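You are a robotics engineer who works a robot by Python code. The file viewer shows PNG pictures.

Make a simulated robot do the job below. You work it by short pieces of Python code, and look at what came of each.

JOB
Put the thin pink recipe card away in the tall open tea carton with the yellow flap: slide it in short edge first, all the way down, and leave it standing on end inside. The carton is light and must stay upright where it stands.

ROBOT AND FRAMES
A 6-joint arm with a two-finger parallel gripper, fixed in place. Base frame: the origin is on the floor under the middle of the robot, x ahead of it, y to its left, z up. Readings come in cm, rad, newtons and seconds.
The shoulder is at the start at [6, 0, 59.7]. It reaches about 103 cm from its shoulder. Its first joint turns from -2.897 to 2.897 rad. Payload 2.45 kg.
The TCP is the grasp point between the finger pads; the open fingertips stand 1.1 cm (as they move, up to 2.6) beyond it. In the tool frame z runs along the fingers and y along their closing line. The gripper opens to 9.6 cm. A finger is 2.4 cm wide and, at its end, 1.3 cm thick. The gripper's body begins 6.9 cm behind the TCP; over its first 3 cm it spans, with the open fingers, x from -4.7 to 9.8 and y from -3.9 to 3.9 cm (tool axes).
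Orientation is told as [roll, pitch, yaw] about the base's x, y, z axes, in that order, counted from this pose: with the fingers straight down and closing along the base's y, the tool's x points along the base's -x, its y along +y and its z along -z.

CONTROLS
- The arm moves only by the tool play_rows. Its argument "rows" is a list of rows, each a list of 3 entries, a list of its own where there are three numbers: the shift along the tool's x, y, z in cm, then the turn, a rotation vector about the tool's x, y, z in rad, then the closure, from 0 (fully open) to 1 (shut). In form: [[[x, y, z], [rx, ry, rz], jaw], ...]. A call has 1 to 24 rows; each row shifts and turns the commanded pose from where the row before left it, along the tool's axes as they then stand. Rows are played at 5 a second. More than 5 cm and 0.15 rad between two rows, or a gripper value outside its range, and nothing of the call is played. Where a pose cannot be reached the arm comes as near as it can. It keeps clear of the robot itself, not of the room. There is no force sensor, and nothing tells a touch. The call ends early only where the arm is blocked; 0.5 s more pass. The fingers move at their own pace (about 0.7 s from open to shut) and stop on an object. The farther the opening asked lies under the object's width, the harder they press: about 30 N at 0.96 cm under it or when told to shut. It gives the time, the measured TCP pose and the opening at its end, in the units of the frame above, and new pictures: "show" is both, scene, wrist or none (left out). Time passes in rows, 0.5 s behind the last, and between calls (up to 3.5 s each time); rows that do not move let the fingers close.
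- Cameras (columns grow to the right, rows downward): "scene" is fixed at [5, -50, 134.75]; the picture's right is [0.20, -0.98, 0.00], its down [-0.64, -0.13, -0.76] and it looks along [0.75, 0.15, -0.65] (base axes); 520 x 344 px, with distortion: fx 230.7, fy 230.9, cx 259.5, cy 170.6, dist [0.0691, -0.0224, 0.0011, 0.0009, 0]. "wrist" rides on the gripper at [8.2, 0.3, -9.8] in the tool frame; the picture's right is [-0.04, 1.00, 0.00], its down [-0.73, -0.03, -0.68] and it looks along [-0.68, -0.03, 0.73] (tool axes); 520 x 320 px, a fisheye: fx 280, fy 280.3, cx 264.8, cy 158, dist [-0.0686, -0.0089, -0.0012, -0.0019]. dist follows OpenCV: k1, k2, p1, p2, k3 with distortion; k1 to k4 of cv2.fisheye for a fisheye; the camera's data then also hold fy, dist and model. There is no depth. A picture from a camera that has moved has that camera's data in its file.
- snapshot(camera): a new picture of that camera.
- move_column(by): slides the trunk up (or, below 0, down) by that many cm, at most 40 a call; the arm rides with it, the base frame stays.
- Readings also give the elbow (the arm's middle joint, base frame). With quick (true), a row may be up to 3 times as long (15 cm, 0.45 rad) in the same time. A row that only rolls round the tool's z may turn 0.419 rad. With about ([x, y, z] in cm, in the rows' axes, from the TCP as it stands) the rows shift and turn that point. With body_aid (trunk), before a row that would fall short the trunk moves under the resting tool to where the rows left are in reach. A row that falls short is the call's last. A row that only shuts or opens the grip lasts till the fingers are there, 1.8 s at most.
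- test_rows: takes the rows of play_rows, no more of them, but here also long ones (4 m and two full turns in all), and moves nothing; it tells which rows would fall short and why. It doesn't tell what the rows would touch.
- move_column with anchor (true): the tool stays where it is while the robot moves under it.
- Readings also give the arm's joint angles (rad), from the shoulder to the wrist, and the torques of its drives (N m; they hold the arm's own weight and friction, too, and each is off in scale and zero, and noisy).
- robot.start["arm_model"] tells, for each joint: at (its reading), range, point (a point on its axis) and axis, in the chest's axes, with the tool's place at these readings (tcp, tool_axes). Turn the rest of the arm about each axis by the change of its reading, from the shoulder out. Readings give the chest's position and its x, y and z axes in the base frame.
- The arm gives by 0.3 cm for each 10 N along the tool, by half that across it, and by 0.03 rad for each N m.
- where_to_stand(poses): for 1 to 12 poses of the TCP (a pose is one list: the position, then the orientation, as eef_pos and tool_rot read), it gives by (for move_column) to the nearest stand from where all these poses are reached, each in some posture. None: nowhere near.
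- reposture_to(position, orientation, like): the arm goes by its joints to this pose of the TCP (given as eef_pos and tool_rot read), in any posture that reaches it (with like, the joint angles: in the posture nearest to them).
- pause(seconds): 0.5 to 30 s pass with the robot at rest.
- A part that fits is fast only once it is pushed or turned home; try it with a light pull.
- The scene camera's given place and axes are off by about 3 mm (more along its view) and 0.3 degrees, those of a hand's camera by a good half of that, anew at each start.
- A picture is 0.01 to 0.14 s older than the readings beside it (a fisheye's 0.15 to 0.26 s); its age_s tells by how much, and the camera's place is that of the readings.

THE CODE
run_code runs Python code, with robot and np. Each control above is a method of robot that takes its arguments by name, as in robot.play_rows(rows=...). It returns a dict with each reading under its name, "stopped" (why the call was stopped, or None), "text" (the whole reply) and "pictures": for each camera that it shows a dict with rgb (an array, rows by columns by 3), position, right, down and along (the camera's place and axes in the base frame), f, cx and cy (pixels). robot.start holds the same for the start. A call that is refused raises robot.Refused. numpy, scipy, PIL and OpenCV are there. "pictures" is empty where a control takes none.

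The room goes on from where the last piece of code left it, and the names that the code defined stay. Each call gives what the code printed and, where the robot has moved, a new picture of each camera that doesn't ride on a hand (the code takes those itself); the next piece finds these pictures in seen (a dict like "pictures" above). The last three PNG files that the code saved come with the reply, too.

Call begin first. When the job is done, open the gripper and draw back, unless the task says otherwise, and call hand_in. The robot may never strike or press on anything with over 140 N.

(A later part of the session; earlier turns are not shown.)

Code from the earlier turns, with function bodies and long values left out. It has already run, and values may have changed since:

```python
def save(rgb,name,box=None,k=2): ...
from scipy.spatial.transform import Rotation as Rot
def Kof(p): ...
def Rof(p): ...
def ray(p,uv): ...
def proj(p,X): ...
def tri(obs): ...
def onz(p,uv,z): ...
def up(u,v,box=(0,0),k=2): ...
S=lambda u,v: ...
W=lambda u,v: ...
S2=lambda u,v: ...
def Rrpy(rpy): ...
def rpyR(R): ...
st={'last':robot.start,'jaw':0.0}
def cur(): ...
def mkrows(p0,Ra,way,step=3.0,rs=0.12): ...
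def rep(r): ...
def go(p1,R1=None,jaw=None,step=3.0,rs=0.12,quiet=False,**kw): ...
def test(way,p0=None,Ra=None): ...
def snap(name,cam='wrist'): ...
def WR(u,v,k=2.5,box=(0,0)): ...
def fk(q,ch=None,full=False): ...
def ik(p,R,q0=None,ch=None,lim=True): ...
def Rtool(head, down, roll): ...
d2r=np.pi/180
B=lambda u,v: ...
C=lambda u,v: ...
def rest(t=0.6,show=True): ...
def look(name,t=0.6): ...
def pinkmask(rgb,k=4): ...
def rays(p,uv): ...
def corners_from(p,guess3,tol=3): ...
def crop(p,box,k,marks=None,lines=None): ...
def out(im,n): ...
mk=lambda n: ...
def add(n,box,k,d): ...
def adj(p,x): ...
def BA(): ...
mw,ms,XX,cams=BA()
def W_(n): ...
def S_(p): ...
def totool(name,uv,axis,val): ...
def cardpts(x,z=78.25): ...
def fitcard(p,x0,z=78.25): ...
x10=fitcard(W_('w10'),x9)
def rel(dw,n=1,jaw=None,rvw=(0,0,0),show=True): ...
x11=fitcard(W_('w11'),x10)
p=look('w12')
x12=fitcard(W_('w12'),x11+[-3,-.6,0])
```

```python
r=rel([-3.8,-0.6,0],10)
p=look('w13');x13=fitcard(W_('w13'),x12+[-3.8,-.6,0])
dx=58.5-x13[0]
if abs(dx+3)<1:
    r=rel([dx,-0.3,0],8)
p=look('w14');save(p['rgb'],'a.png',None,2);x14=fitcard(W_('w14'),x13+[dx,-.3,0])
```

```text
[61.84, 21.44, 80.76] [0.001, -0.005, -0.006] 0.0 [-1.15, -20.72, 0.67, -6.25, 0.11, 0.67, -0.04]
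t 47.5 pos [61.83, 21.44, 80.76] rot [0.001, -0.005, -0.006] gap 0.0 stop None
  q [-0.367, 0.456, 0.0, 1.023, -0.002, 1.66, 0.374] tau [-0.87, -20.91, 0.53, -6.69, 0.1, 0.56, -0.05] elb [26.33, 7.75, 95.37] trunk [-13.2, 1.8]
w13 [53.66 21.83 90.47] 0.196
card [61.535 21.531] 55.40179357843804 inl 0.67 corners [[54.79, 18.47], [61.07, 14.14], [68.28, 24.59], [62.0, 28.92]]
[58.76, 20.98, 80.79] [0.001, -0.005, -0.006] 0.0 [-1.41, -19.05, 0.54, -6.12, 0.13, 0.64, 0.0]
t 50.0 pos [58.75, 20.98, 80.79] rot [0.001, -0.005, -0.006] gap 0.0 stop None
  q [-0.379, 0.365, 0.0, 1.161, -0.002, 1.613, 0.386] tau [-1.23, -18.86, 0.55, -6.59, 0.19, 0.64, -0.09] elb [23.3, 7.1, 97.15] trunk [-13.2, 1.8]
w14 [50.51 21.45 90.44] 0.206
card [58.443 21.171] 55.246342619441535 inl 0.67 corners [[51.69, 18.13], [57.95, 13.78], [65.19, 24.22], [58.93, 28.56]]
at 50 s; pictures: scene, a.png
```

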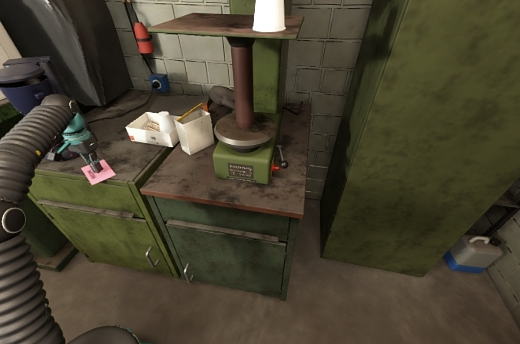

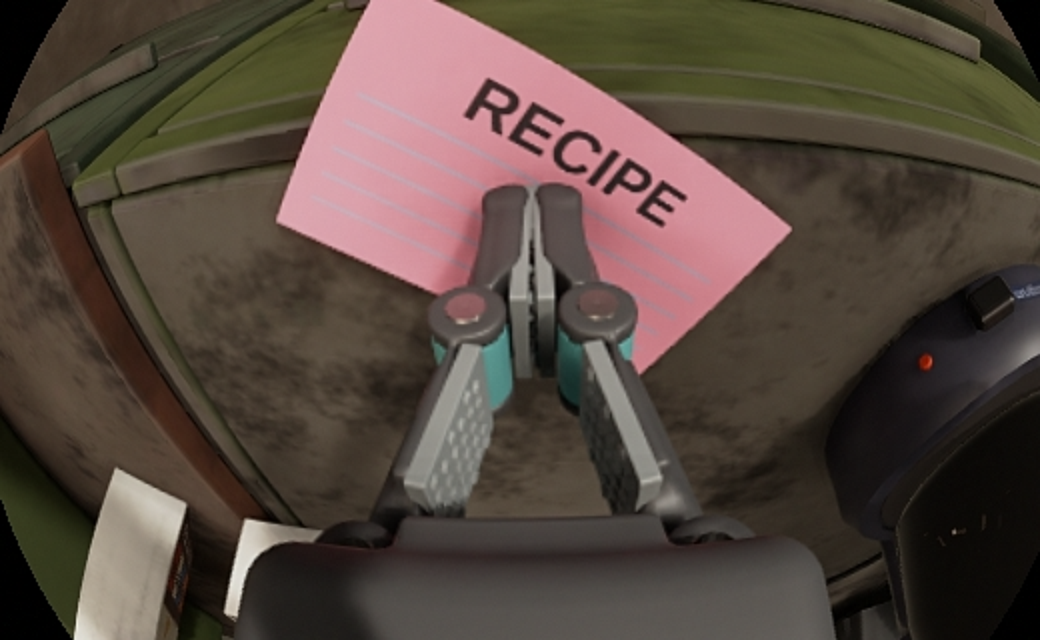

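```python
rel([0,0,0.8],6)
rel([0,0,6],4)
p=look('w15');save(p['rgb'],'a.png',None,2);x15=fitcard(W_('w15'),x14)
from scipy.spatial.transform import Slerp
def simpath(way,n=5,ch=None):
    p,R=cur();q=np.array(st['last']['joint angles'])
    for p1,R1 in way:
        p1=np.array(p1,float);rv=Rot.from_matrix(R.T@R1).as_rotvec()
        for t in np.arange(1,n+1)/n:
            pp=p+(p1-p)*t;RR=R@Rot.from_rotvec(rv*t).as_matrix();q,e=ik(pp,RR,q,ch)
            print(pp.round(1),q.round(2),round(e,2),'cam',(pp+RR@[9.8,0,-9.8]).round(1),'tip',(pp+RR@[0,0,2.5]).round(1))
        p,R=p1,R1
TH=25*d2r
hg=x15[2]-np.pi/2+TH;Rg=Rtool(hg,0,-np.pi/2);c0=cardpts(x15)[0];print(hg/d2r,c0)
pre=c0-Rg[:,2]*5.5;pre[2]=78.35
way=[([50,20,88],Rtool(hg,45*d2r,-np.pi/4)),([46,19,85],Rtool(hg,12*d2r,-np.pi/2)),(pre,Rg)]
simpath(way);test(way)
```

```text
[58.66, 21.09, 81.33] [-0.002, -0.001, -0.007] 0.0 [-0.97, -24.22, 0.53, -10.52, 0.04, 0.03, -0.02]
[58.67, 20.92, 87.16] [-0.001, -0.001, -0.007] 0.0 [-1.09, -24.91, 0.39, -10.23, -0.02, 0.12, 0.0]
t 53.4 pos [58.65, 20.94, 87.15] rot [-0.002, -0.001, -0.007] gap 0.0 stop None
  q [-0.379, 0.414, 0.0, 0.911, -0.002, 1.817, 0.386] tau [-0.48, -25.03, 0.48, -9.99, 0.07, 0.04, -0.02] elb [24.93, 7.71, 96.28] trunk [-13.2, 1.8]
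w15 [50.36 21.37 96.97] 0.202
card [58.325 21.145] 55.200237947692735 inl 0.8 corners [[51.57, 18.11], [57.83, 13.76], [65.08, 24.19], [58.82, 28.53]]
-9.799762052307267 [51.572 18.105 78.25 ]
[56.9 20.8 87.3] [-0.44  0.28  0.    1.11 -0.12  1.64  0.31] 0.0 cam [45.9 20.3 95.6] tip [57.3 20.6 84.9]
[55.2 20.6 87.5] [-0.49  0.17  0.    1.29 -0.24  1.48  0.26] 0.0 cam [43.2 19.3 94.2] tip [55.9 20.3 85.1]
[53.5 20.4 87.7] [-0.55  0.06  0.    1.45 -0.37  1.32  0.24] 0.0 cam [40.8 18.1 92.8] tip [54.6 20.  85.4]
[51.7 20.2 87.8] [-0.61 -0.05  0.    1.61 -0.5   1.18  0.23] 0.0 cam [38.8 16.7 91.4] tip [53.2 19.8 85.8]
[50. 20. 88.] [-0.67 -0.15  0.    1.76 -0.66  1.04  0.25] 0.0 cam [37.2 15.2 90. ] tip [51.7 19.7 86.2]
[49.2 19.8 87.4] [-0.73 -0.18  0.    1.85 -0.84  1.02  0.27] 0.0 cam [36.6 14.3 89.2] tip [51.1 19.4 85.8]
[48.4 19.6 86.8] [-0.78 -0.2   0.    1.95 -1.02  1.01  0.29] 0.0 cam [36.1 13.4 88.4] tip [50.5 19.1 85.5]
[47.6 19.4 86.2] [-0.83 -0.23  0.    2.05 -1.2   1.01  0.31] 0.0 cam [35.7 12.6 87.8] tip [49.8 18.9 85.1]
[46.8 19.2 85.6] [-0.86 -0.26  0.    2.15 -1.39  1.01  0.33] 0.0 cam [35.3 11.7 87.4] tip [49.1 18.7 84.8]
[46. 19. 85.] [-0.88 -0.28  0.    2.25 -1.57  1.02  0.34] 0.0 cam [34.9 11.  87. ] tip [48.4 18.6 84.5]
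[46.  19.  83.7] [-0.89 -0.26  0.    2.29 -1.65  1.04  0.44] 0.0 cam [34.8 11.  85.3] tip [48.5 18.6 83.3]
[46.1 19.  82.3] [-0.89 -0.24  0.    2.34 -1.73  1.07  0.54] 0.0 cam [34.8 11.  83.6] tip [48.5 18.6 82. ]
[46.1 19.  81. ] [-0.89 -0.21  0.    2.38 -1.8   1.11  0.63] 0.0 cam [34.8 11.  81.8] tip [48.5 18.6 80.8]
[46.1 19.  79.7] [-0.89 -0.18  0.    2.42 -1.87  1.15  0.72] 0.0 cam [34.8 11.  80.1] tip [48.6 18.6 79.6]
[46.2 19.  78.4] [-0.89 -0.14  0.    2.45 -1.93  1.21  0.81] 0.0 cam [34.8 11.1 78.4] tip [48.6 18.6 78.4]
every row is in reach
at 53 s; pictures: scene, a.png
```

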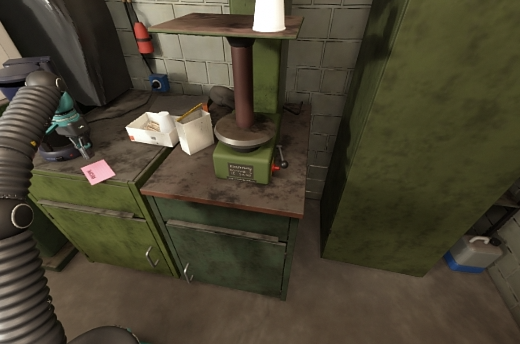

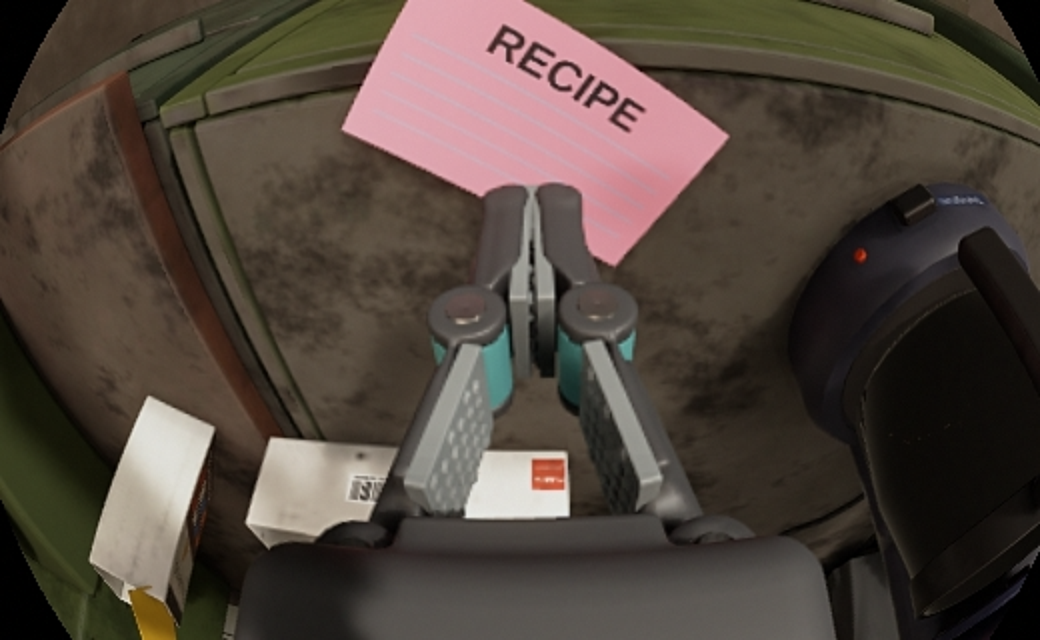

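```python
go(*way[0],rs=0.1)
go(*way[1],rs=0.1,jaw=0.7)
go(*way[2],step=1.2,rs=0.05)
p=look('w16');save(np.rot90(p['rgb'],-1),'a.png',None,2)
s=snap('s16','scene');out(crop(s,(20,130,150,220),8),'b.png')
```

```text
t 55.8 pos [50.2, 20.03, 88.14] rot [-0.615, -0.523, 0.785] gap 0.0 stop None
  q [-0.668, -0.14, 0.0, 1.756, -0.654, 1.044, 0.25] tau [-0.17, -10.68, 0.19, -11.83, -0.72, -0.4, -0.07] elb [4.77, -1.05, 101.16] trunk [-13.2, 1.8]
t 58.2 pos [45.78, 19.07, 84.76] rot [-1.366, -0.003, 1.405] gap 2.87 stop None
  q [-0.887, -0.279, 0.0, 2.255, -1.573, 1.018, 0.354] tau [-1.01, -6.57, 0.34, -11.54, -1.14, 0.62, -0.07] elb [0.91, -5.86, 100.89] trunk [-13.2, 1.8]
t 59.7 pos [46.15, 19.13, 78.46] rot [-1.57, -0.001, 1.397] gap 2.87 stop None
  q [-0.892, -0.138, 0.0, 2.447, -1.927, 1.203, 0.805] tau [-0.22, -9.1, 0.75, -9.67, -0.99, 1.21, -0.03] elb [4.95, -1.35, 101.15] trunk [-13.2, 1.8]
t 60.3 pos [46.15, 19.14, 78.47] rot [-1.568, 0.001, 1.399] gap 2.87 stop None
  q [-0.892, -0.138, 0.0, 2.447, -1.925, 1.201, 0.803] tau [-0.64, -9.86, 0.34, -9.82, -0.9, 1.12, -0.07] elb [4.95, -1.35, 101.15] trunk [-13.2, 1.8]
w16 [35.15 12.7  78.2 ] 0.212
at 60 s; pictures: scene, a.png, b.png
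```

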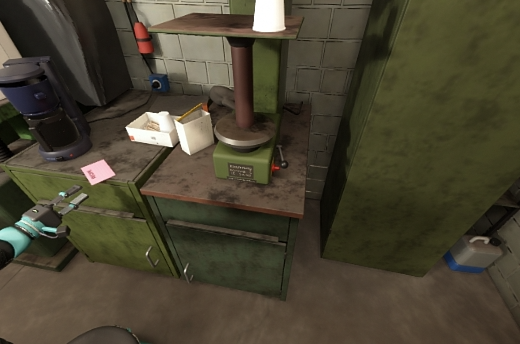

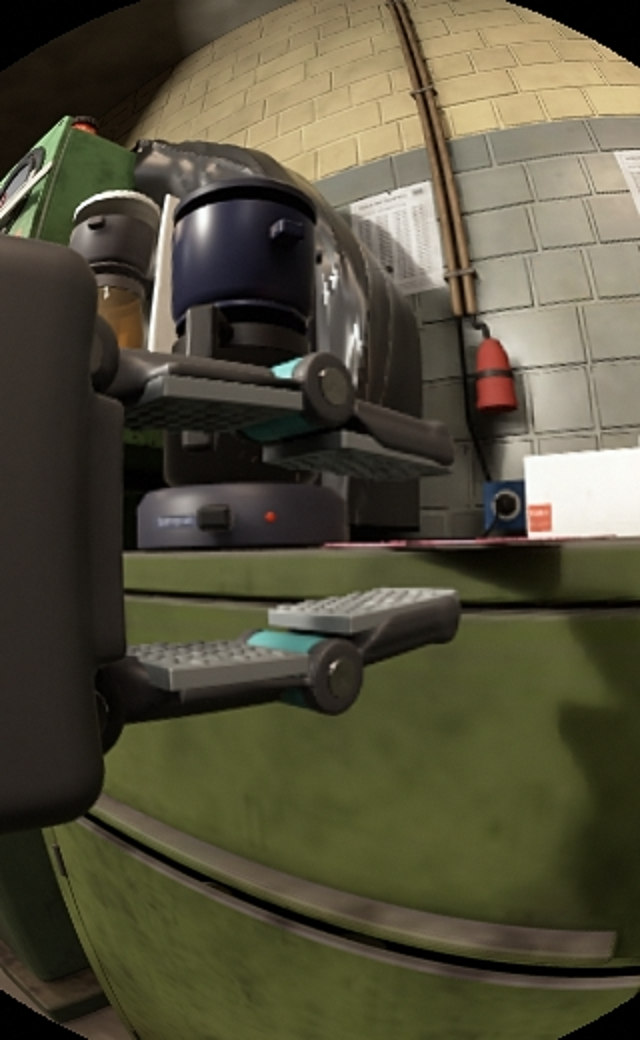

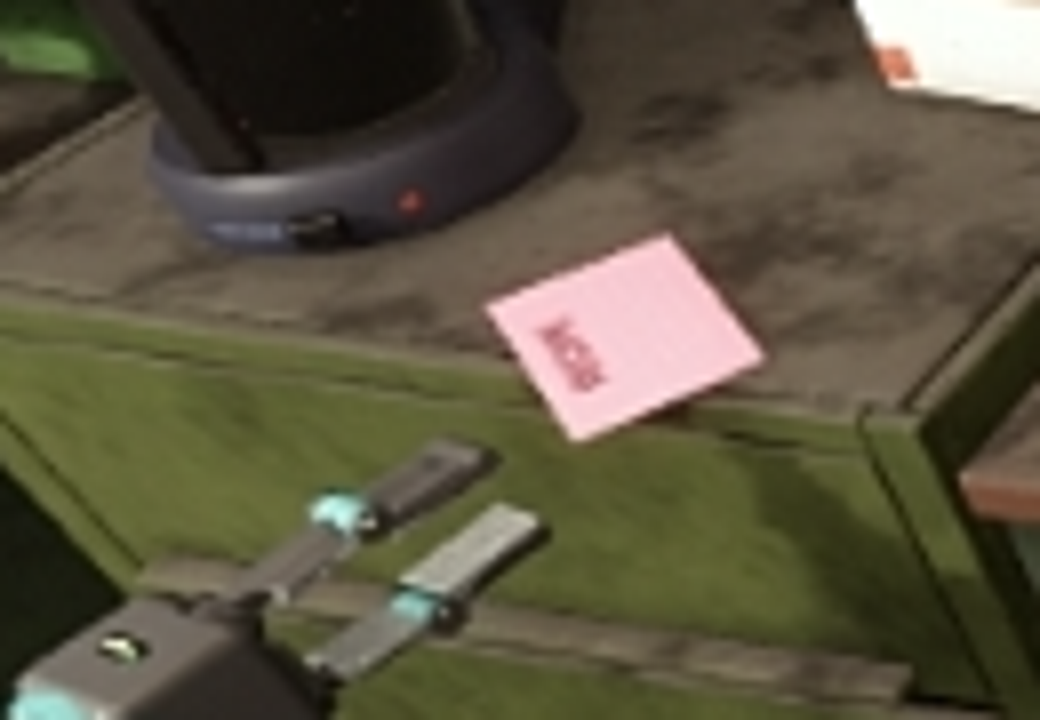

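```python
p=W_('w16');cp=cardpts(x15)
im=p['rgb'].astype(float)
for t in (0.0,):
    for X in [cp[0]*.9+cp[3]*.1,cp[0]*.5+cp[3]*.5,cp[0]*.7+cp[1]*.3]:
        u,v=proj(p,X)[0];vi=int(round(v));us=np.arange(int(u)-6,int(u)+7)
        w=np.clip((im[vi-1:vi+2,us,0]-im[vi-1:vi+2,us,1]).mean(0)-8,0,None);uc=(w*us).sum()/w.sum()
        o,d=ray(p,(uc,vi));print(u,uc,(o+d*np.linalg.norm(X-o)))
tgt=c0-Rg[:,2]*0.1;tgt[2]=78.28
go(tgt-Rg[:,2]*2.5,Rg,step=0.8)
go(tgt,Rg,step=0.6)
p=look('w17');save(np.rot90(p['rgb'],-1),'a.png',(40,170,320,370),4)
s=snap('s17','scene');out(crop(s,(20,130,150,220),8),'b.png')
```

```text
269.74526467688327 270.8755020080321 [52.301 19.137 78.177]
271.0985026528445 272.0442477876106 [55.19  23.331 78.176]
268.3318430530913 269.1440443213296 [53.45  16.8   78.198]
t 61.6 pos [48.97, 18.45, 78.18] rot [-1.568, 0.002, 1.399] gap 2.87 stop None
  q [-0.812, -0.098, 0.0, 2.417, -1.993, 1.15, 0.838] tau [-1.23, -10.8, 0.36, -9.34, -0.83, 1.21, -0.1] elb [6.01, 0.08, 101.61] trunk [-13.2, 1.8]
t 62.8 pos [51.67, 18.25, 78.39] rot [-1.568, 0.002, 1.399] gap 2.87 stop None
  q [-0.747, -0.061, 0.0, 2.374, -2.044, 1.105, 0.853] tau [-0.74, -11.68, 0.55, -9.88, -0.84, 1.17, -0.07] elb [7.19, 1.34, 101.32] trunk [-13.2, 1.8]
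t 63.4 pos [51.63, 18.25, 78.4] rot [-1.568, 0.002, 1.399] gap 2.87 stop None
  q [-0.747, -0.063, 0.0, 2.374, -2.044, 1.105, 0.853] tau [-0.54, -11.81, 0.51, -9.73, -0.84, 1.21, -0.06] elb [6.98, 1.15, 101.42] trunk [-13.2, 1.8]
w17 [40.5  11.9  78.04] 0.224
at 63 s; pictures: scene, a.png, b.png
```

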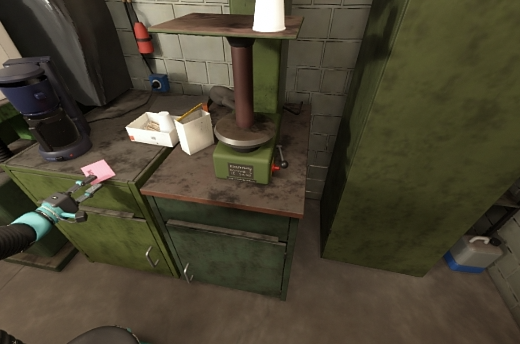

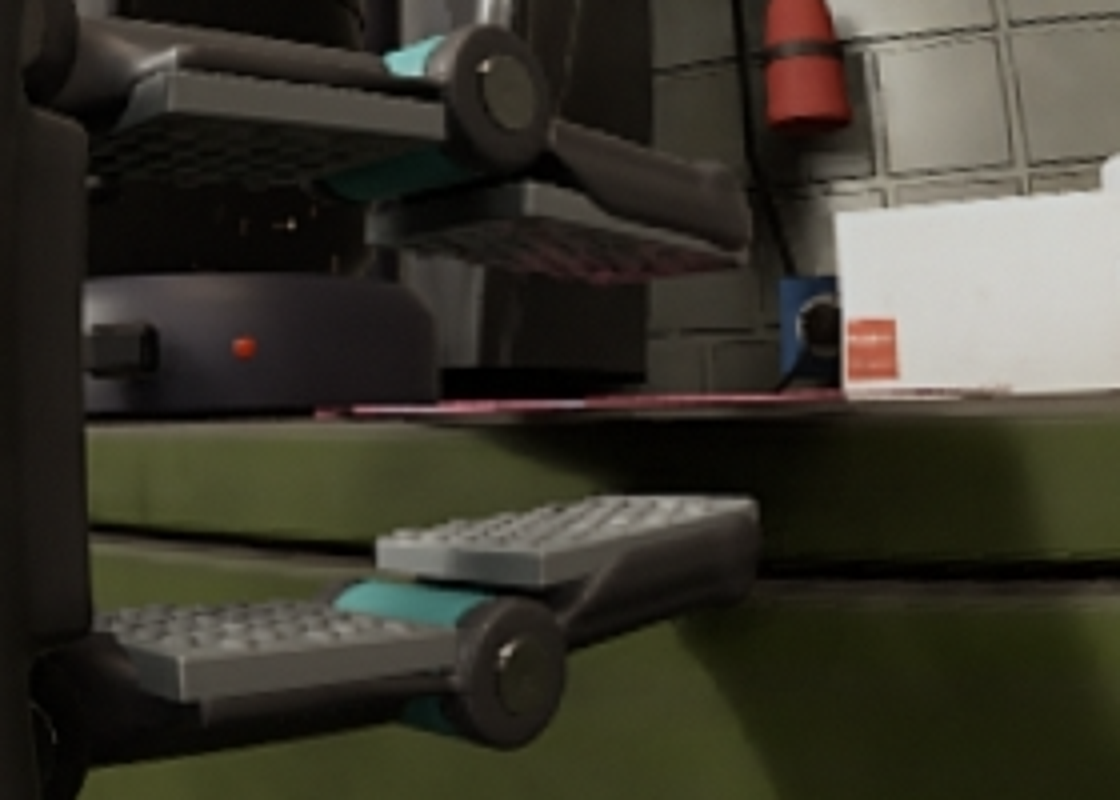

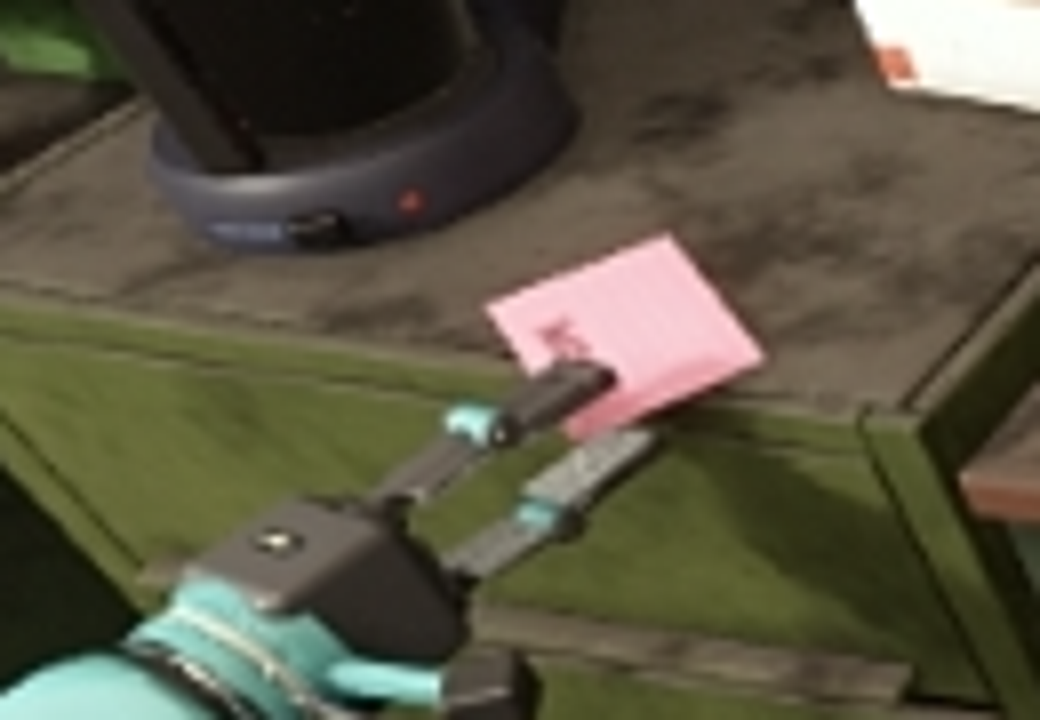

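```python
rel([0,0,-0.14],2)
rows=[[[0,0,0],[0,0,0],j] for j in (0.76,0.82,0.88,0.94,1.0,1.0)]
r=robot.play_rows(rows=rows);st['last']=r;st['jaw']=1.0;rep(r)
p=look('w18');save(np.rot90(p['rgb'],-1),'a.png',(40,170,320,370),4)
s=snap('s18','scene');out(crop(s,(20,130,150,220),8),'b.png')
```

```text
[51.74, 18.01, 78.05] [-1.568, 0.002, 1.399] 2.87 [-0.19, -11.54, 0.48, -9.93, -0.92, 1.29, -0.04]
t 66.1 pos [51.57, 18.13, 78.15] rot [-1.578, 0.0, 1.399] gap 0.26 stop None
  q [-0.747, -0.056, 0.0, 2.382, -2.054, 1.117, 0.871] tau [-0.68, -11.38, 0.44, -9.65, -0.81, 1.17, -0.06] elb [7.39, 1.22, 101.29] trunk [-13.2, 1.8]
t 66.7 pos [51.57, 18.13, 78.15] rot [-1.578, 0.0, 1.399] gap 0.26 stop None
  q [-0.747, -0.056, 0.0, 2.382, -2.054, 1.117, 0.871] tau [-0.36, -11.72, 0.32, -9.55, -0.78, 1.13, -0.08] elb [7.39, 1.22, 101.29] trunk [-13.2, 1.8]
w18 [40.61 11.89 77.6 ] 0.204
at 67 s; pictures: scene, a.png, b.png
```

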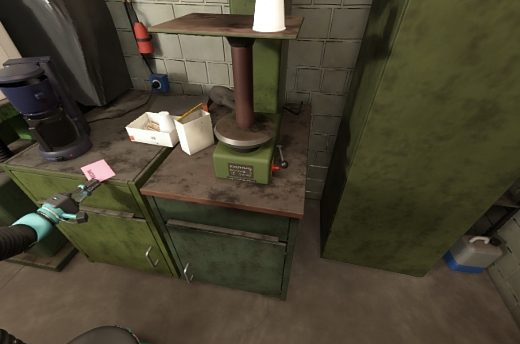

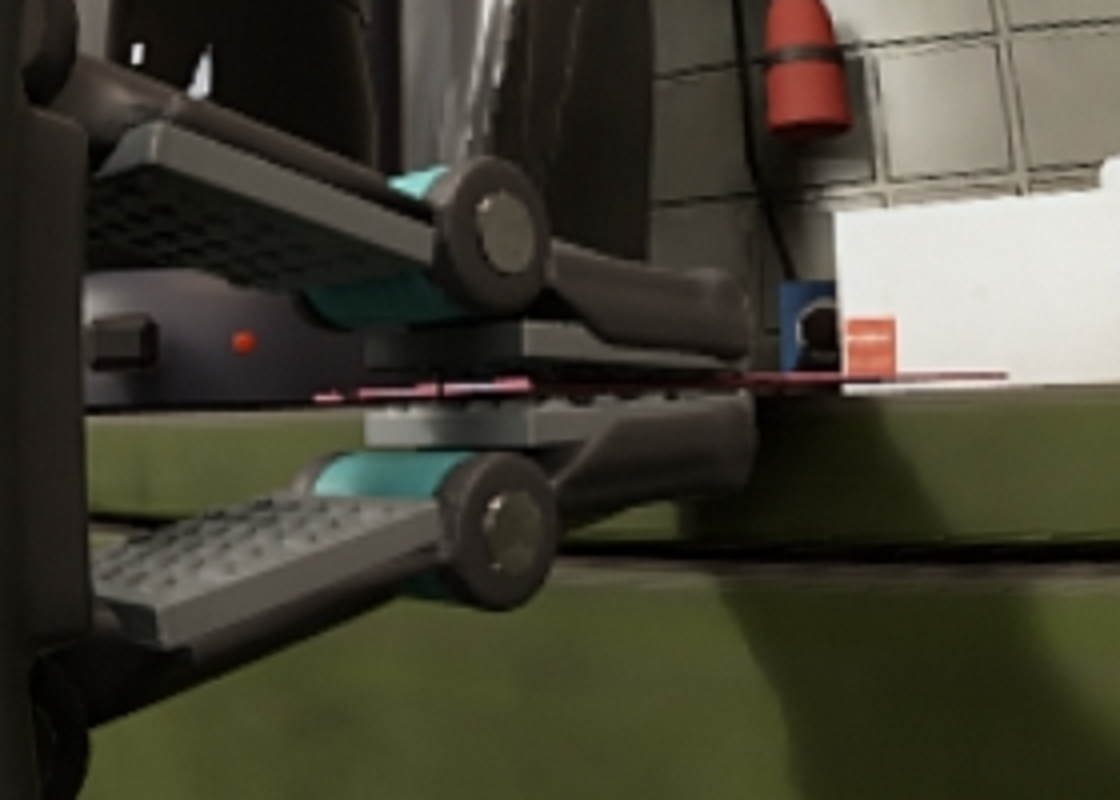

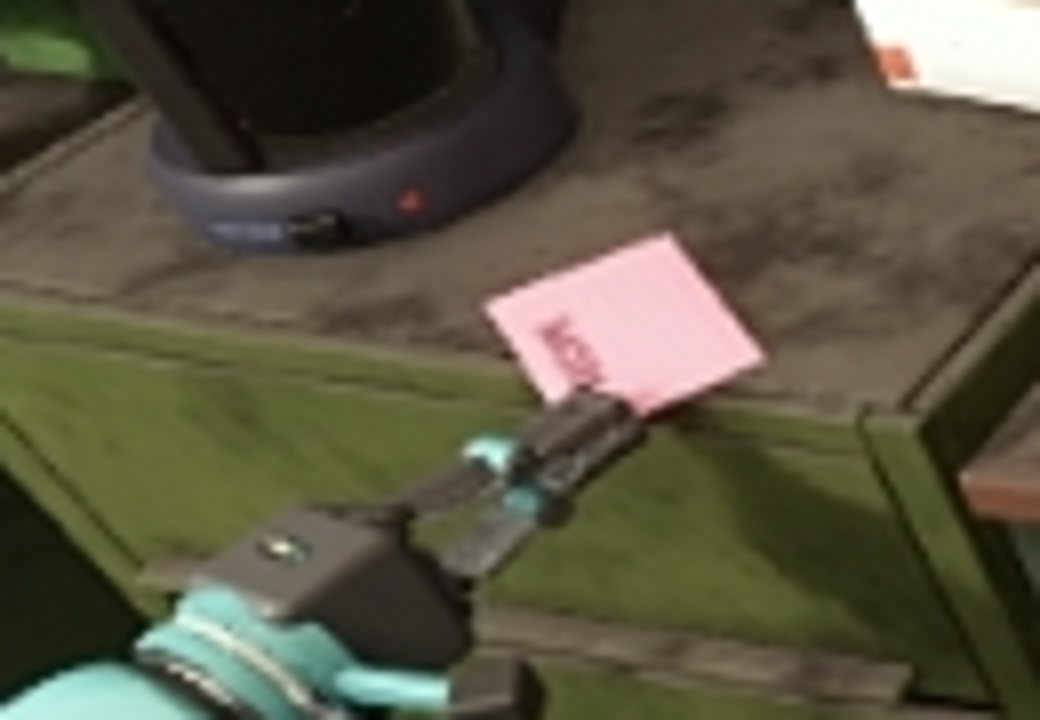

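```python
tp,Rt=cur();cardT=(cardpts(x15,78.2)-tp)@Rt;print(cardT)
rel([0,0,3],6)
rel([0,0,7],6)
p=look('w19');save(np.rot90(p['rgb'],-1),'a.png',(40,170,320,370),4)
s=snap('s19','scene');tp,Rt=cur();out(crop(s,(20,110,150,200),8,proj(S_(s),tp+cardT@Rt.T)),'b.png')
print(proj(W_('w19'),tp+cardT@Rt.T))
```

```text
[[  0.024  -0.05    0.007]
 [  3.239  -0.      6.915]
 [ -8.275   0.038  12.274]
 [-11.49   -0.011   5.365]]
[51.62, 18.17, 81.17] [-1.576, -0.002, 1.399] 0.26 [-0.78, -10.73, 0.48, -10.42, -0.91, 1.18, -0.09]
[51.59, 18.17, 88.25] [-1.576, 0.0, 1.399] 0.26 [-0.9, -9.83, 0.56, -11.38, -1.07, 0.96, -0.11]
t 70.7 pos [51.66, 17.99, 88.23] rot [-1.576, 0.0, 1.399] gap 0.26 stop None
  q [-0.745, -0.192, 0.0, 2.215, -1.895, 0.995, 0.55] tau [-0.49, -9.34, 0.57, -10.94, -1.05, 0.84, -0.03] elb [3.37, -2.76, 101.49] trunk [-13.2, 1.8]
w19 [40.57 11.66 87.73] 0.203
[[261.707 141.068]
 [261.075  30.424]
 [267.931 127.656]
 [269.263 203.914]]
at 71 s; pictures: scene, a.png, b.png
```

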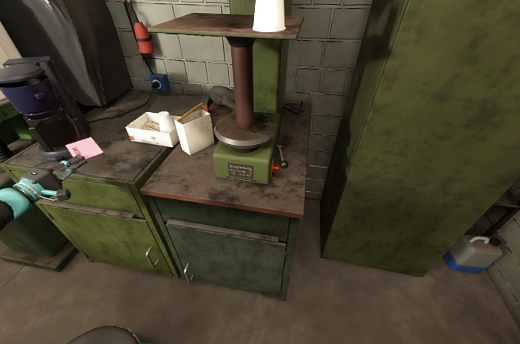

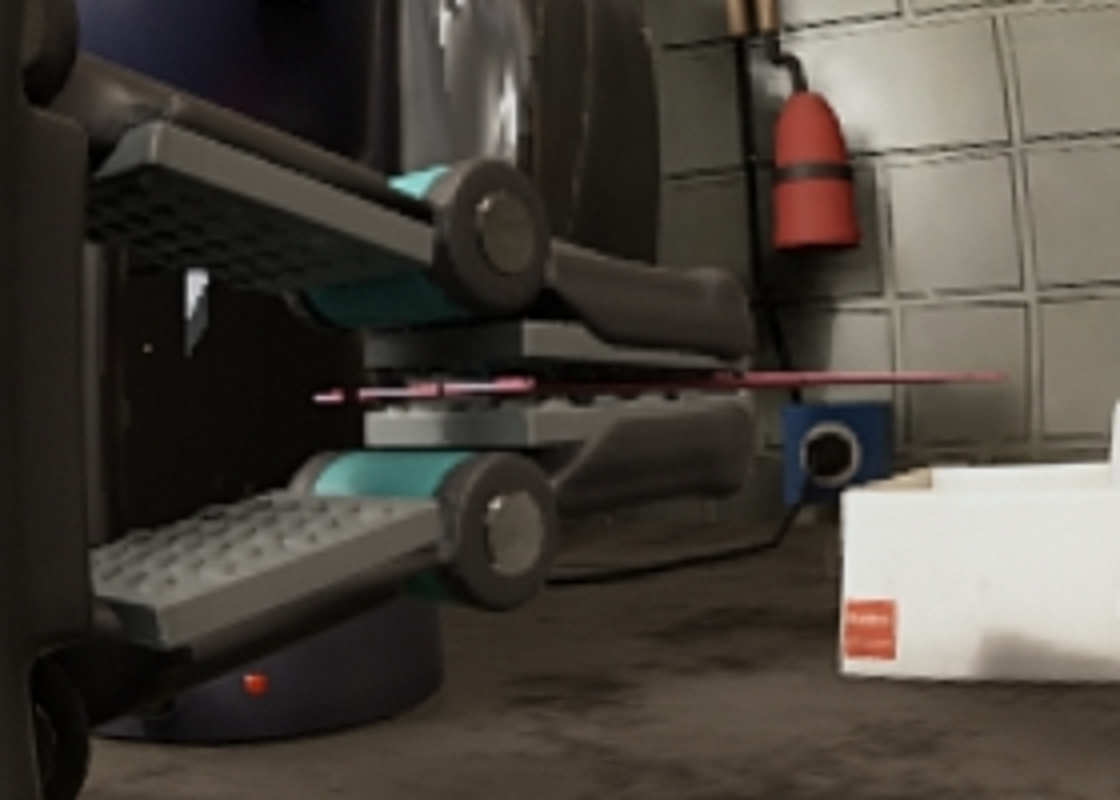

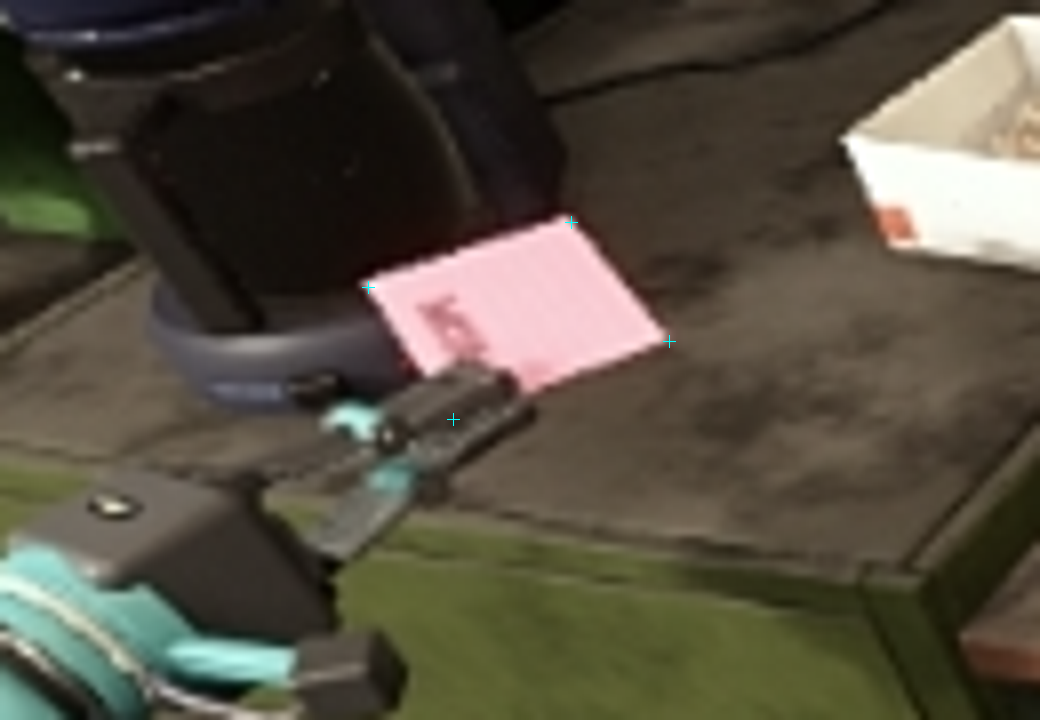

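```python
uC=XX['rfr']-XX['rnr'];uC[2]=0;uC/=np.linalg.norm(uC);hC=np.arctan2(uC[1],uC[0]);vC=np.array([-uC[1],uC[0],0]);print(hC/d2r)
O=XX['rnr'].copy();O[2]=0
def Cw(u,v,z): return O+u*uC+v*vC+[0,0,z]
def toC(X): d=np.array(X)-O;return np.stack([d@uC,d@vC,d[...,2]],-1)
print({k:toC(XX[k]).round(2).tolist() for k in ['rnl','rnr','rfr','ffl','ffr','fnr','bnl','bnr']})
Ri=Rtool(hC,TH,-np.pi)
way=[([52,15,101],Rtool(-12*d2r,12*d2r,-np.pi/2)),([57,10,107],Rtool(-22*d2r,25*d2r,-np.pi)),(Cw(-7,1.6,108),Ri)]
simpath(way,3);r=test(way+[(Cw(2.2,1.6,109.5),Ri),(Cw(2.2,1.6,94),Ri)])
if 'every row' in r['text']:
    for a,b in way: go(a,b,step=2,rs=0.08)
    p=look('w20');tp,Rt=cur()
    out(crop(W_('w20'),(160,0,380,260),4,np.vstack([proj(W_('w20'),[XX[k] for k in ['rnl','rnr','rfr','ffl','ffr','fnr','bnl','bnr']]),proj(W_('w20'),tp+cardT@Rt.T)])),'a.png')
    s=snap('s20','scene');out(crop(s,(80,50,240,180),6,proj(S_(s),tp+cardT@Rt.T)),'b.png')
```

```text
-32.734988683355525
{'rnl': [0.03, 5.88, 92.0], 'rnr': [0.0, 0.0, 92.05], 'rfr': [12.16, 0.0, 92.08], 'ffl': [11.9, 6.0, 93.53], 'ffr': [11.49, 3.36, 95.66], 'fnr': [-0.23, 3.37, 92.17], 'bnl': [-0.1, 5.91, 78.0], 'bnr': [-0.14, 0.03, 78.07]}
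[51.8 17.  92.5] [-0.72 -0.24  0.    2.1  -1.71  0.91  0.31] 0.0 cam [40.4  9.2 93.1] tip [54.2 16.5 92.3]
[51.9 16.  96.7] [-0.69 -0.26  0.    1.97 -1.5   0.88  0.06] 0.0 cam [40.4  8.3 98.1] tip [54.3 15.5 96.4]
[ 52.  15. 101.] [-0.67 -0.26  0.    1.81 -1.29  0.9  -0.19] 0.0 cam [ 40.6   7.4 103. ] tip [ 54.4  14.5 100.5]
[ 53.7  13.3 103. ] [-0.58 -0.22  0.    1.67 -1.06  0.9  -0.93] 0.0 cam [ 44.1   6.7 110.5] tip [ 56.   12.8 102.2]
[ 55.3  11.7 105. ] [-0.53 -0.15  0.    1.51 -0.92  1.   -1.6 ] 0.0 cam [ 48.3   8.4 116.5] tip [ 57.6  11.  104. ]
[ 57.  10. 107.] [-0.5  -0.07  0.    1.35 -0.88  1.13 -2.18] 0.0 cam [ 52.6  11.8 120. ] tip [ 59.1   9.2 105.9]
[ 61.2   6.  107.3] [-0.37  0.01  0.    1.25 -0.84  1.09 -2.24] 0.0 cam [ 57.    8.  120.4] tip [ 63.3   5.  106.3]
[ 65.5   1.9 107.7] [-0.27  0.11  0.    1.12 -0.81  1.08 -2.29] 0.0 cam [ 61.4   4.2 120.7] tip [ 67.5   0.8 106.6]
[ 69.7  -2.1 108. ] [-0.18  0.24  0.    0.95 -0.77  1.1  -2.35] 0.0 cam [ 65.8   0.4 121. ] tip [ 71.6  -3.4 106.9]
would fall short: row 4 (row 4: the arm is stretched; short by 0.4 cm and 0.0 rad; another posture of the arm reaches the last pose; with body_aid the robot looks for a place from which the rows are in reach)
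at 71 s; pictures: scene
```

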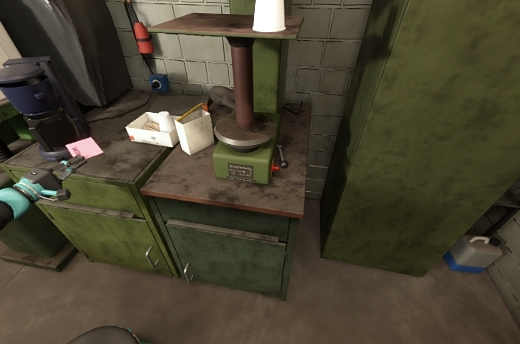

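```python
way[2]=(Cw(-7,1.6,107),Ri)
r=test(way+[(Cw(2.2,1.6,107),Ri),(Cw(2.2,1.6,94),Ri)])
KEYS=['rnl','rnr','rfr','ffl','ffr','fnr','bnl','bnr']
def show(n,box=(160,0,380,260),k=4):
    p=look('w'+n);tp,Rt=cur();pp=W_('w'+n)
    out(crop(pp,box,k,np.vstack([proj(pp,[XX[k] for k in KEYS]),proj(pp,tp+cardT@Rt.T)])),'a.png')
    s=snap('s'+n,'scene');out(crop(s,(110,55,240,170),8,np.vstack([proj(S_(s),tp+cardT@Rt.T),proj(S_(s),[XX[k] for k in KEYS])])),'b.png')
    print('tcp',toC(tp),'card',toC(tp+cardT@Rt.T).round(2).tolist())
if 'every row' in r['text']:
    for a,b in way: go(a,b,step=2,rs=0.08)
    show('20')
```

```text
every row is in reach
t 72.4 pos [52.05, 14.83, 101.13] rot [-1.354, -0.006, 1.363] gap 0.26 stop None
  q [-0.66, -0.262, 0.0, 1.806, -1.269, 0.894, -0.209] tau [-0.48, -8.08, 0.3, -11.37, -1.17, -0.36, 0.03] elb [0.53, -4.0, 101.06] trunk [-13.2, 1.8]
t 76.9 pos [57.12, 10.23, 106.94] rot [0.016, 1.136, 2.77] gap 0.26 stop None
  q [-0.504, -0.063, 0.0, 1.344, -0.897, 1.134, -2.176] tau [-0.58, -12.57, 0.66, -11.06, -0.95, -0.7, 0.01] elb [7.23, 1.03, 101.55] trunk [-13.2, 1.8]
t 79.2 pos [69.54, -2.19, 106.77] rot [-0.005, 1.134, 2.566] gap 0.26 stop None
  q [-0.183, 0.209, 0.0, 1.021, -0.787, 1.068, -2.313] tau [-1.08, -20.32, 0.52, -10.65, -0.93, -0.98, -0.04] elb [18.49, 2.48, 99.45] trunk [-13.2, 1.8]
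t 79.8 pos [69.53, -2.14, 106.76] rot [-0.003, 1.134, 2.566] gap 0.26 stop None
  q [-0.183, 0.209, 0.0, 1.023, -0.787, 1.068, -2.311] tau [-0.49, -20.13, 0.51, -10.92, -0.86, -0.94, -0.07] elb [18.27, 2.32, 99.4] trunk [-13.2, 1.8]
w20 [ 64.65   0.59 118.23] 0.205
tcp [ -7.174   1.485 106.76 ] card [[-7.16, 1.53, 106.78], [0.46, 1.47, 106.77], [0.45, 1.45, 94.07], [-7.17, 1.51, 94.08]]
at 80 s; pictures: scene, a.png, b.png
```

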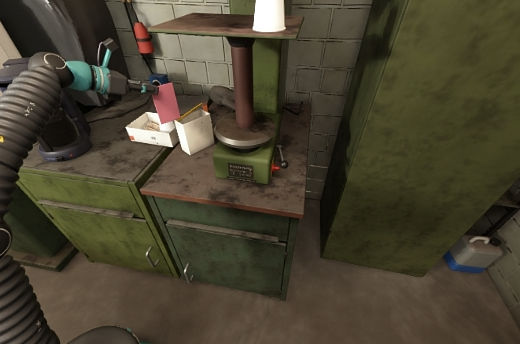

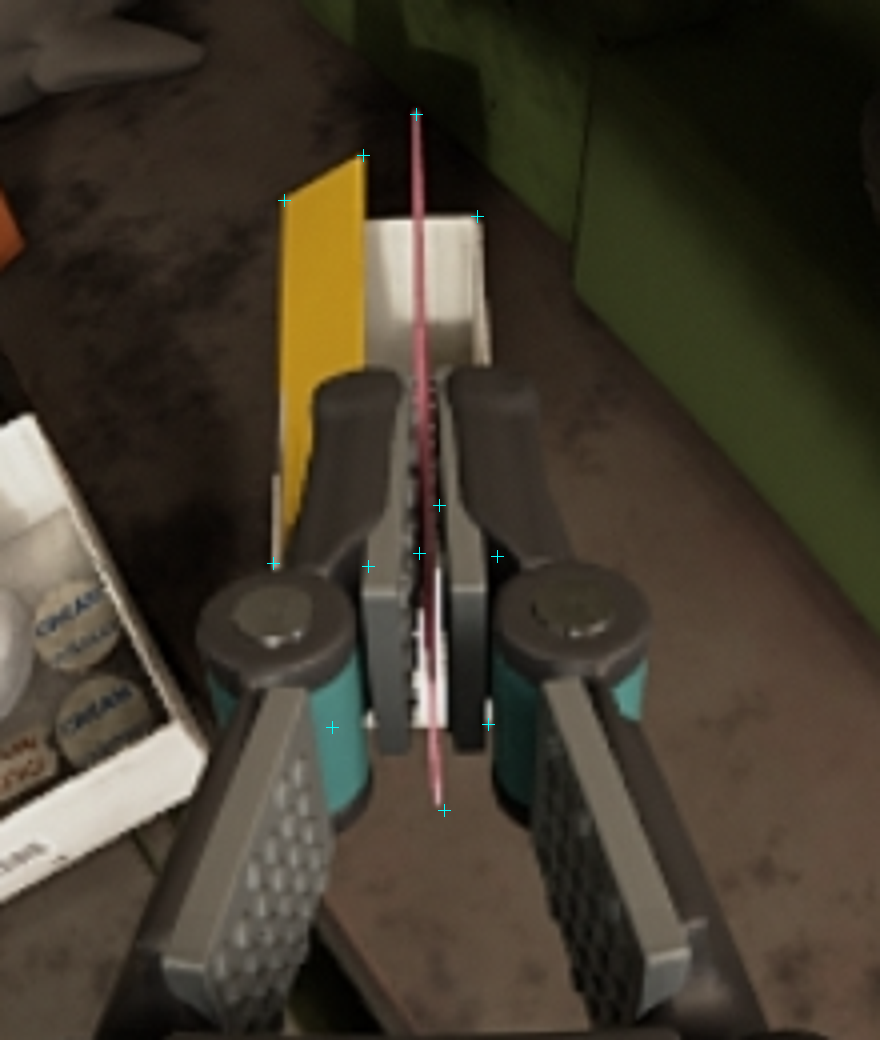

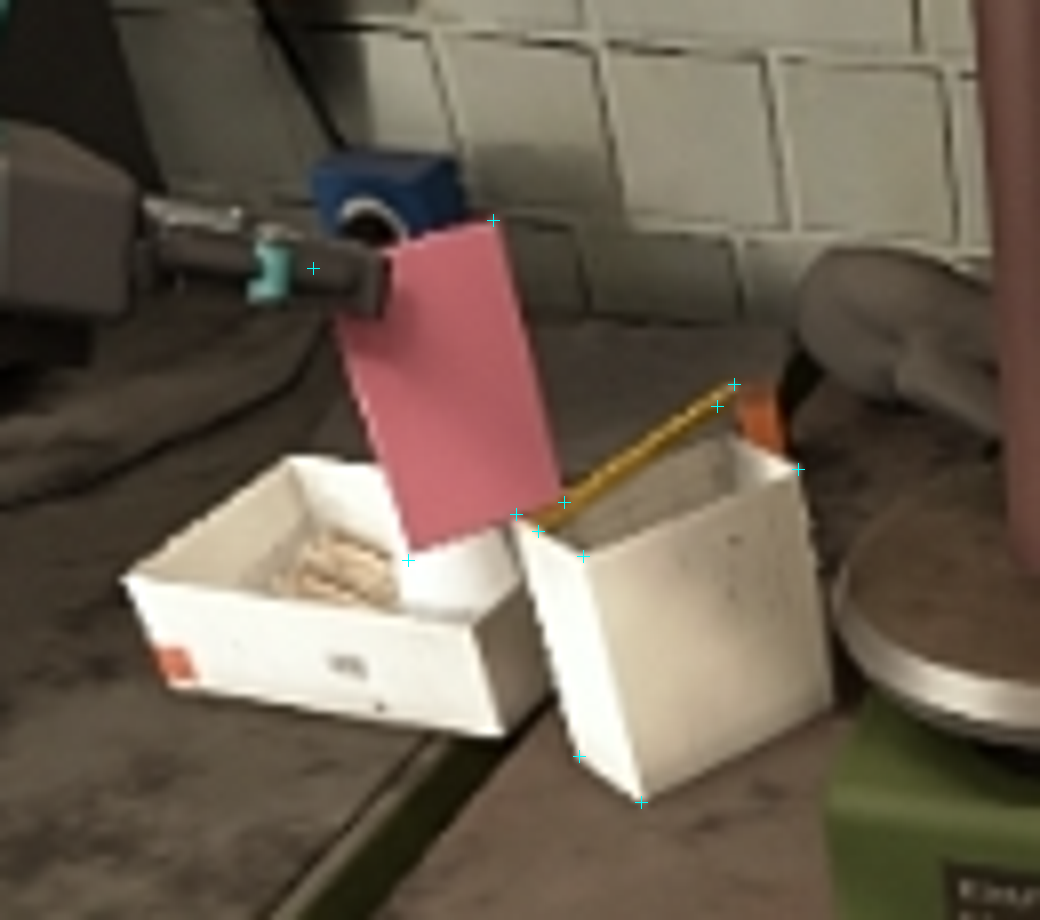

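```python
go(Cw(2.2,1.6,106.8),Ri,step=1.0)
show('21')
```

```text
t 82.2 pos [77.33, -7.32, 106.99] rot [-0.005, 1.134, 2.566] gap 0.26 stop None
  q [-0.065, 0.471, 0.0, 0.616, -0.646, 1.105, -2.512] tau [-1.1, -26.05, 0.53, -9.62, -0.76, -1.12, 0.01] elb [28.1, 1.56, 95.06] trunk [-13.2, 1.8]
t 82.8 pos [77.34, -7.29, 106.99] rot [-0.003, 1.134, 2.566] gap 0.26 stop None
  q [-0.065, 0.471, 0.0, 0.618, -0.646, 1.105, -2.51] tau [-0.31, -26.29, 0.37, -10.07, -0.66, -1.12, -0.04] elb [28.1, 1.56, 95.06] trunk [-13.2, 1.8]
w21 [ 72.58  -4.73 118.35] 0.217
tcp [  2.18    1.376 106.99 ] card [[2.2, 1.43, 107.01], [9.82, 1.36, 107.0], [9.8, 1.34, 94.3], [2.18, 1.4, 94.31]]
at 83 s; pictures: scene, a.png, b.png
```

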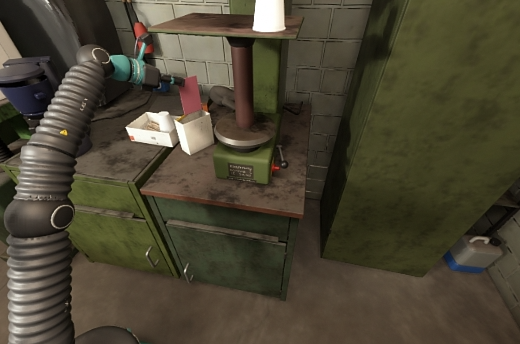

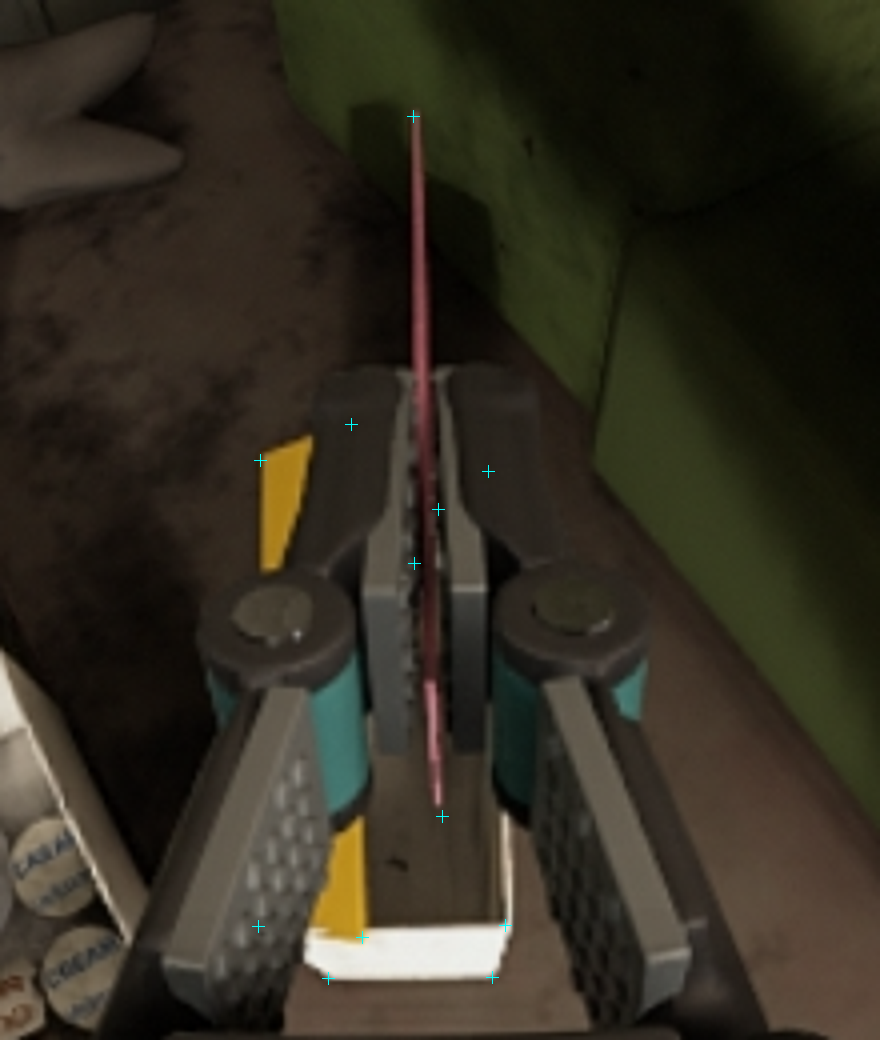

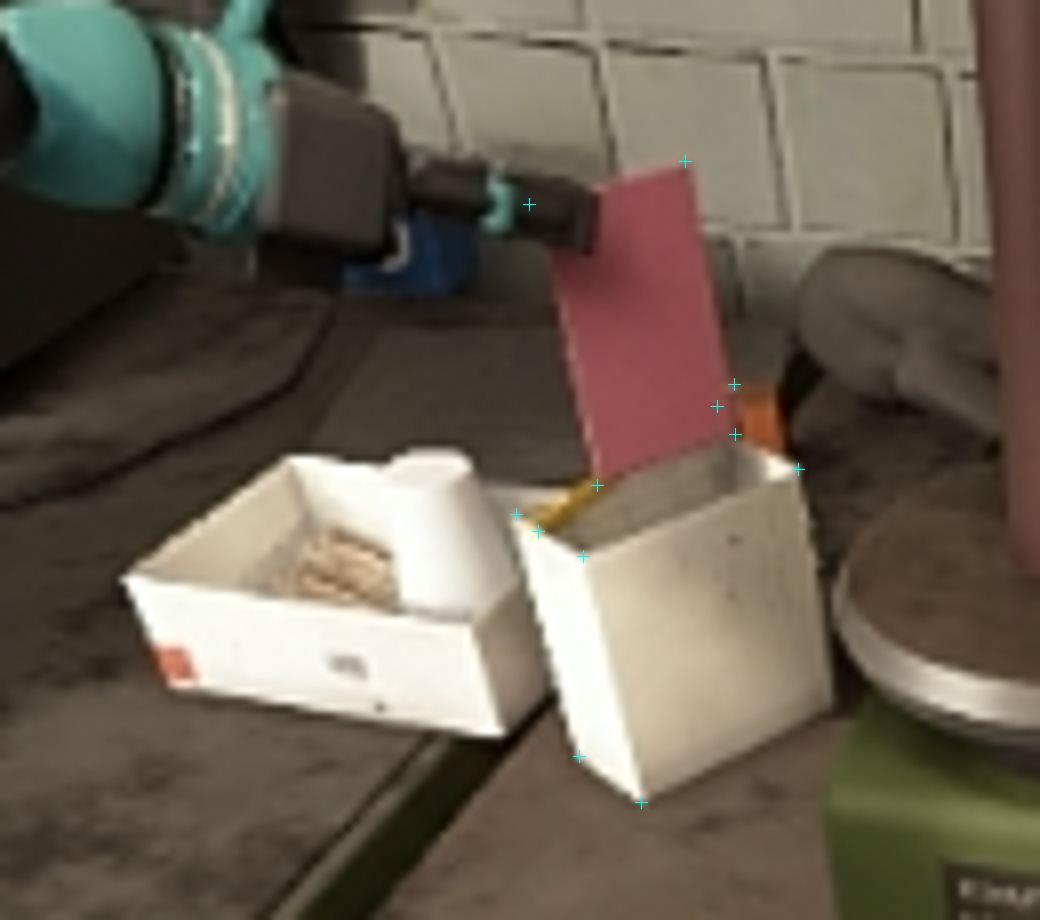

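```python
go(Cw(2.3,1.6,100),Ri,step=0.6)
show('22',(160,0,380,300),3)
```

```text
t 85.4 pos [77.63, -7.06, 99.89] rot [-0.003, 1.134, 2.566] gap 0.26 stop None
  q [-0.068, 0.354, 0.0, 1.005, -0.763, 0.899, -2.299] tau [-0.12, -25.02, 0.83, -12.03, -0.71, -0.81, -0.1] elb [24.2, 1.1, 97.38] trunk [-13.2, 1.8]
t 86.0 pos [77.62, -7.07, 99.92] rot [-0.003, 1.134, 2.566] gap 0.26 stop None
  q [-0.068, 0.356, 0.0, 1.004, -0.761, 0.901, -2.3] tau [-0.58, -24.07, 0.38, -11.47, -0.82, -0.92, -0.02] elb [24.2, 1.1, 97.38] trunk [-13.2, 1.8]
w22 [ 73.07  -4.37 111.46] 0.213
tcp [ 2.297  1.713 99.92 ] card [[2.31, 1.76, 99.94], [9.93, 1.7, 99.93], [9.92, 1.68, 87.23], [2.3, 1.74, 87.24]]
at 86 s; pictures: scene, a.png, b.png
```

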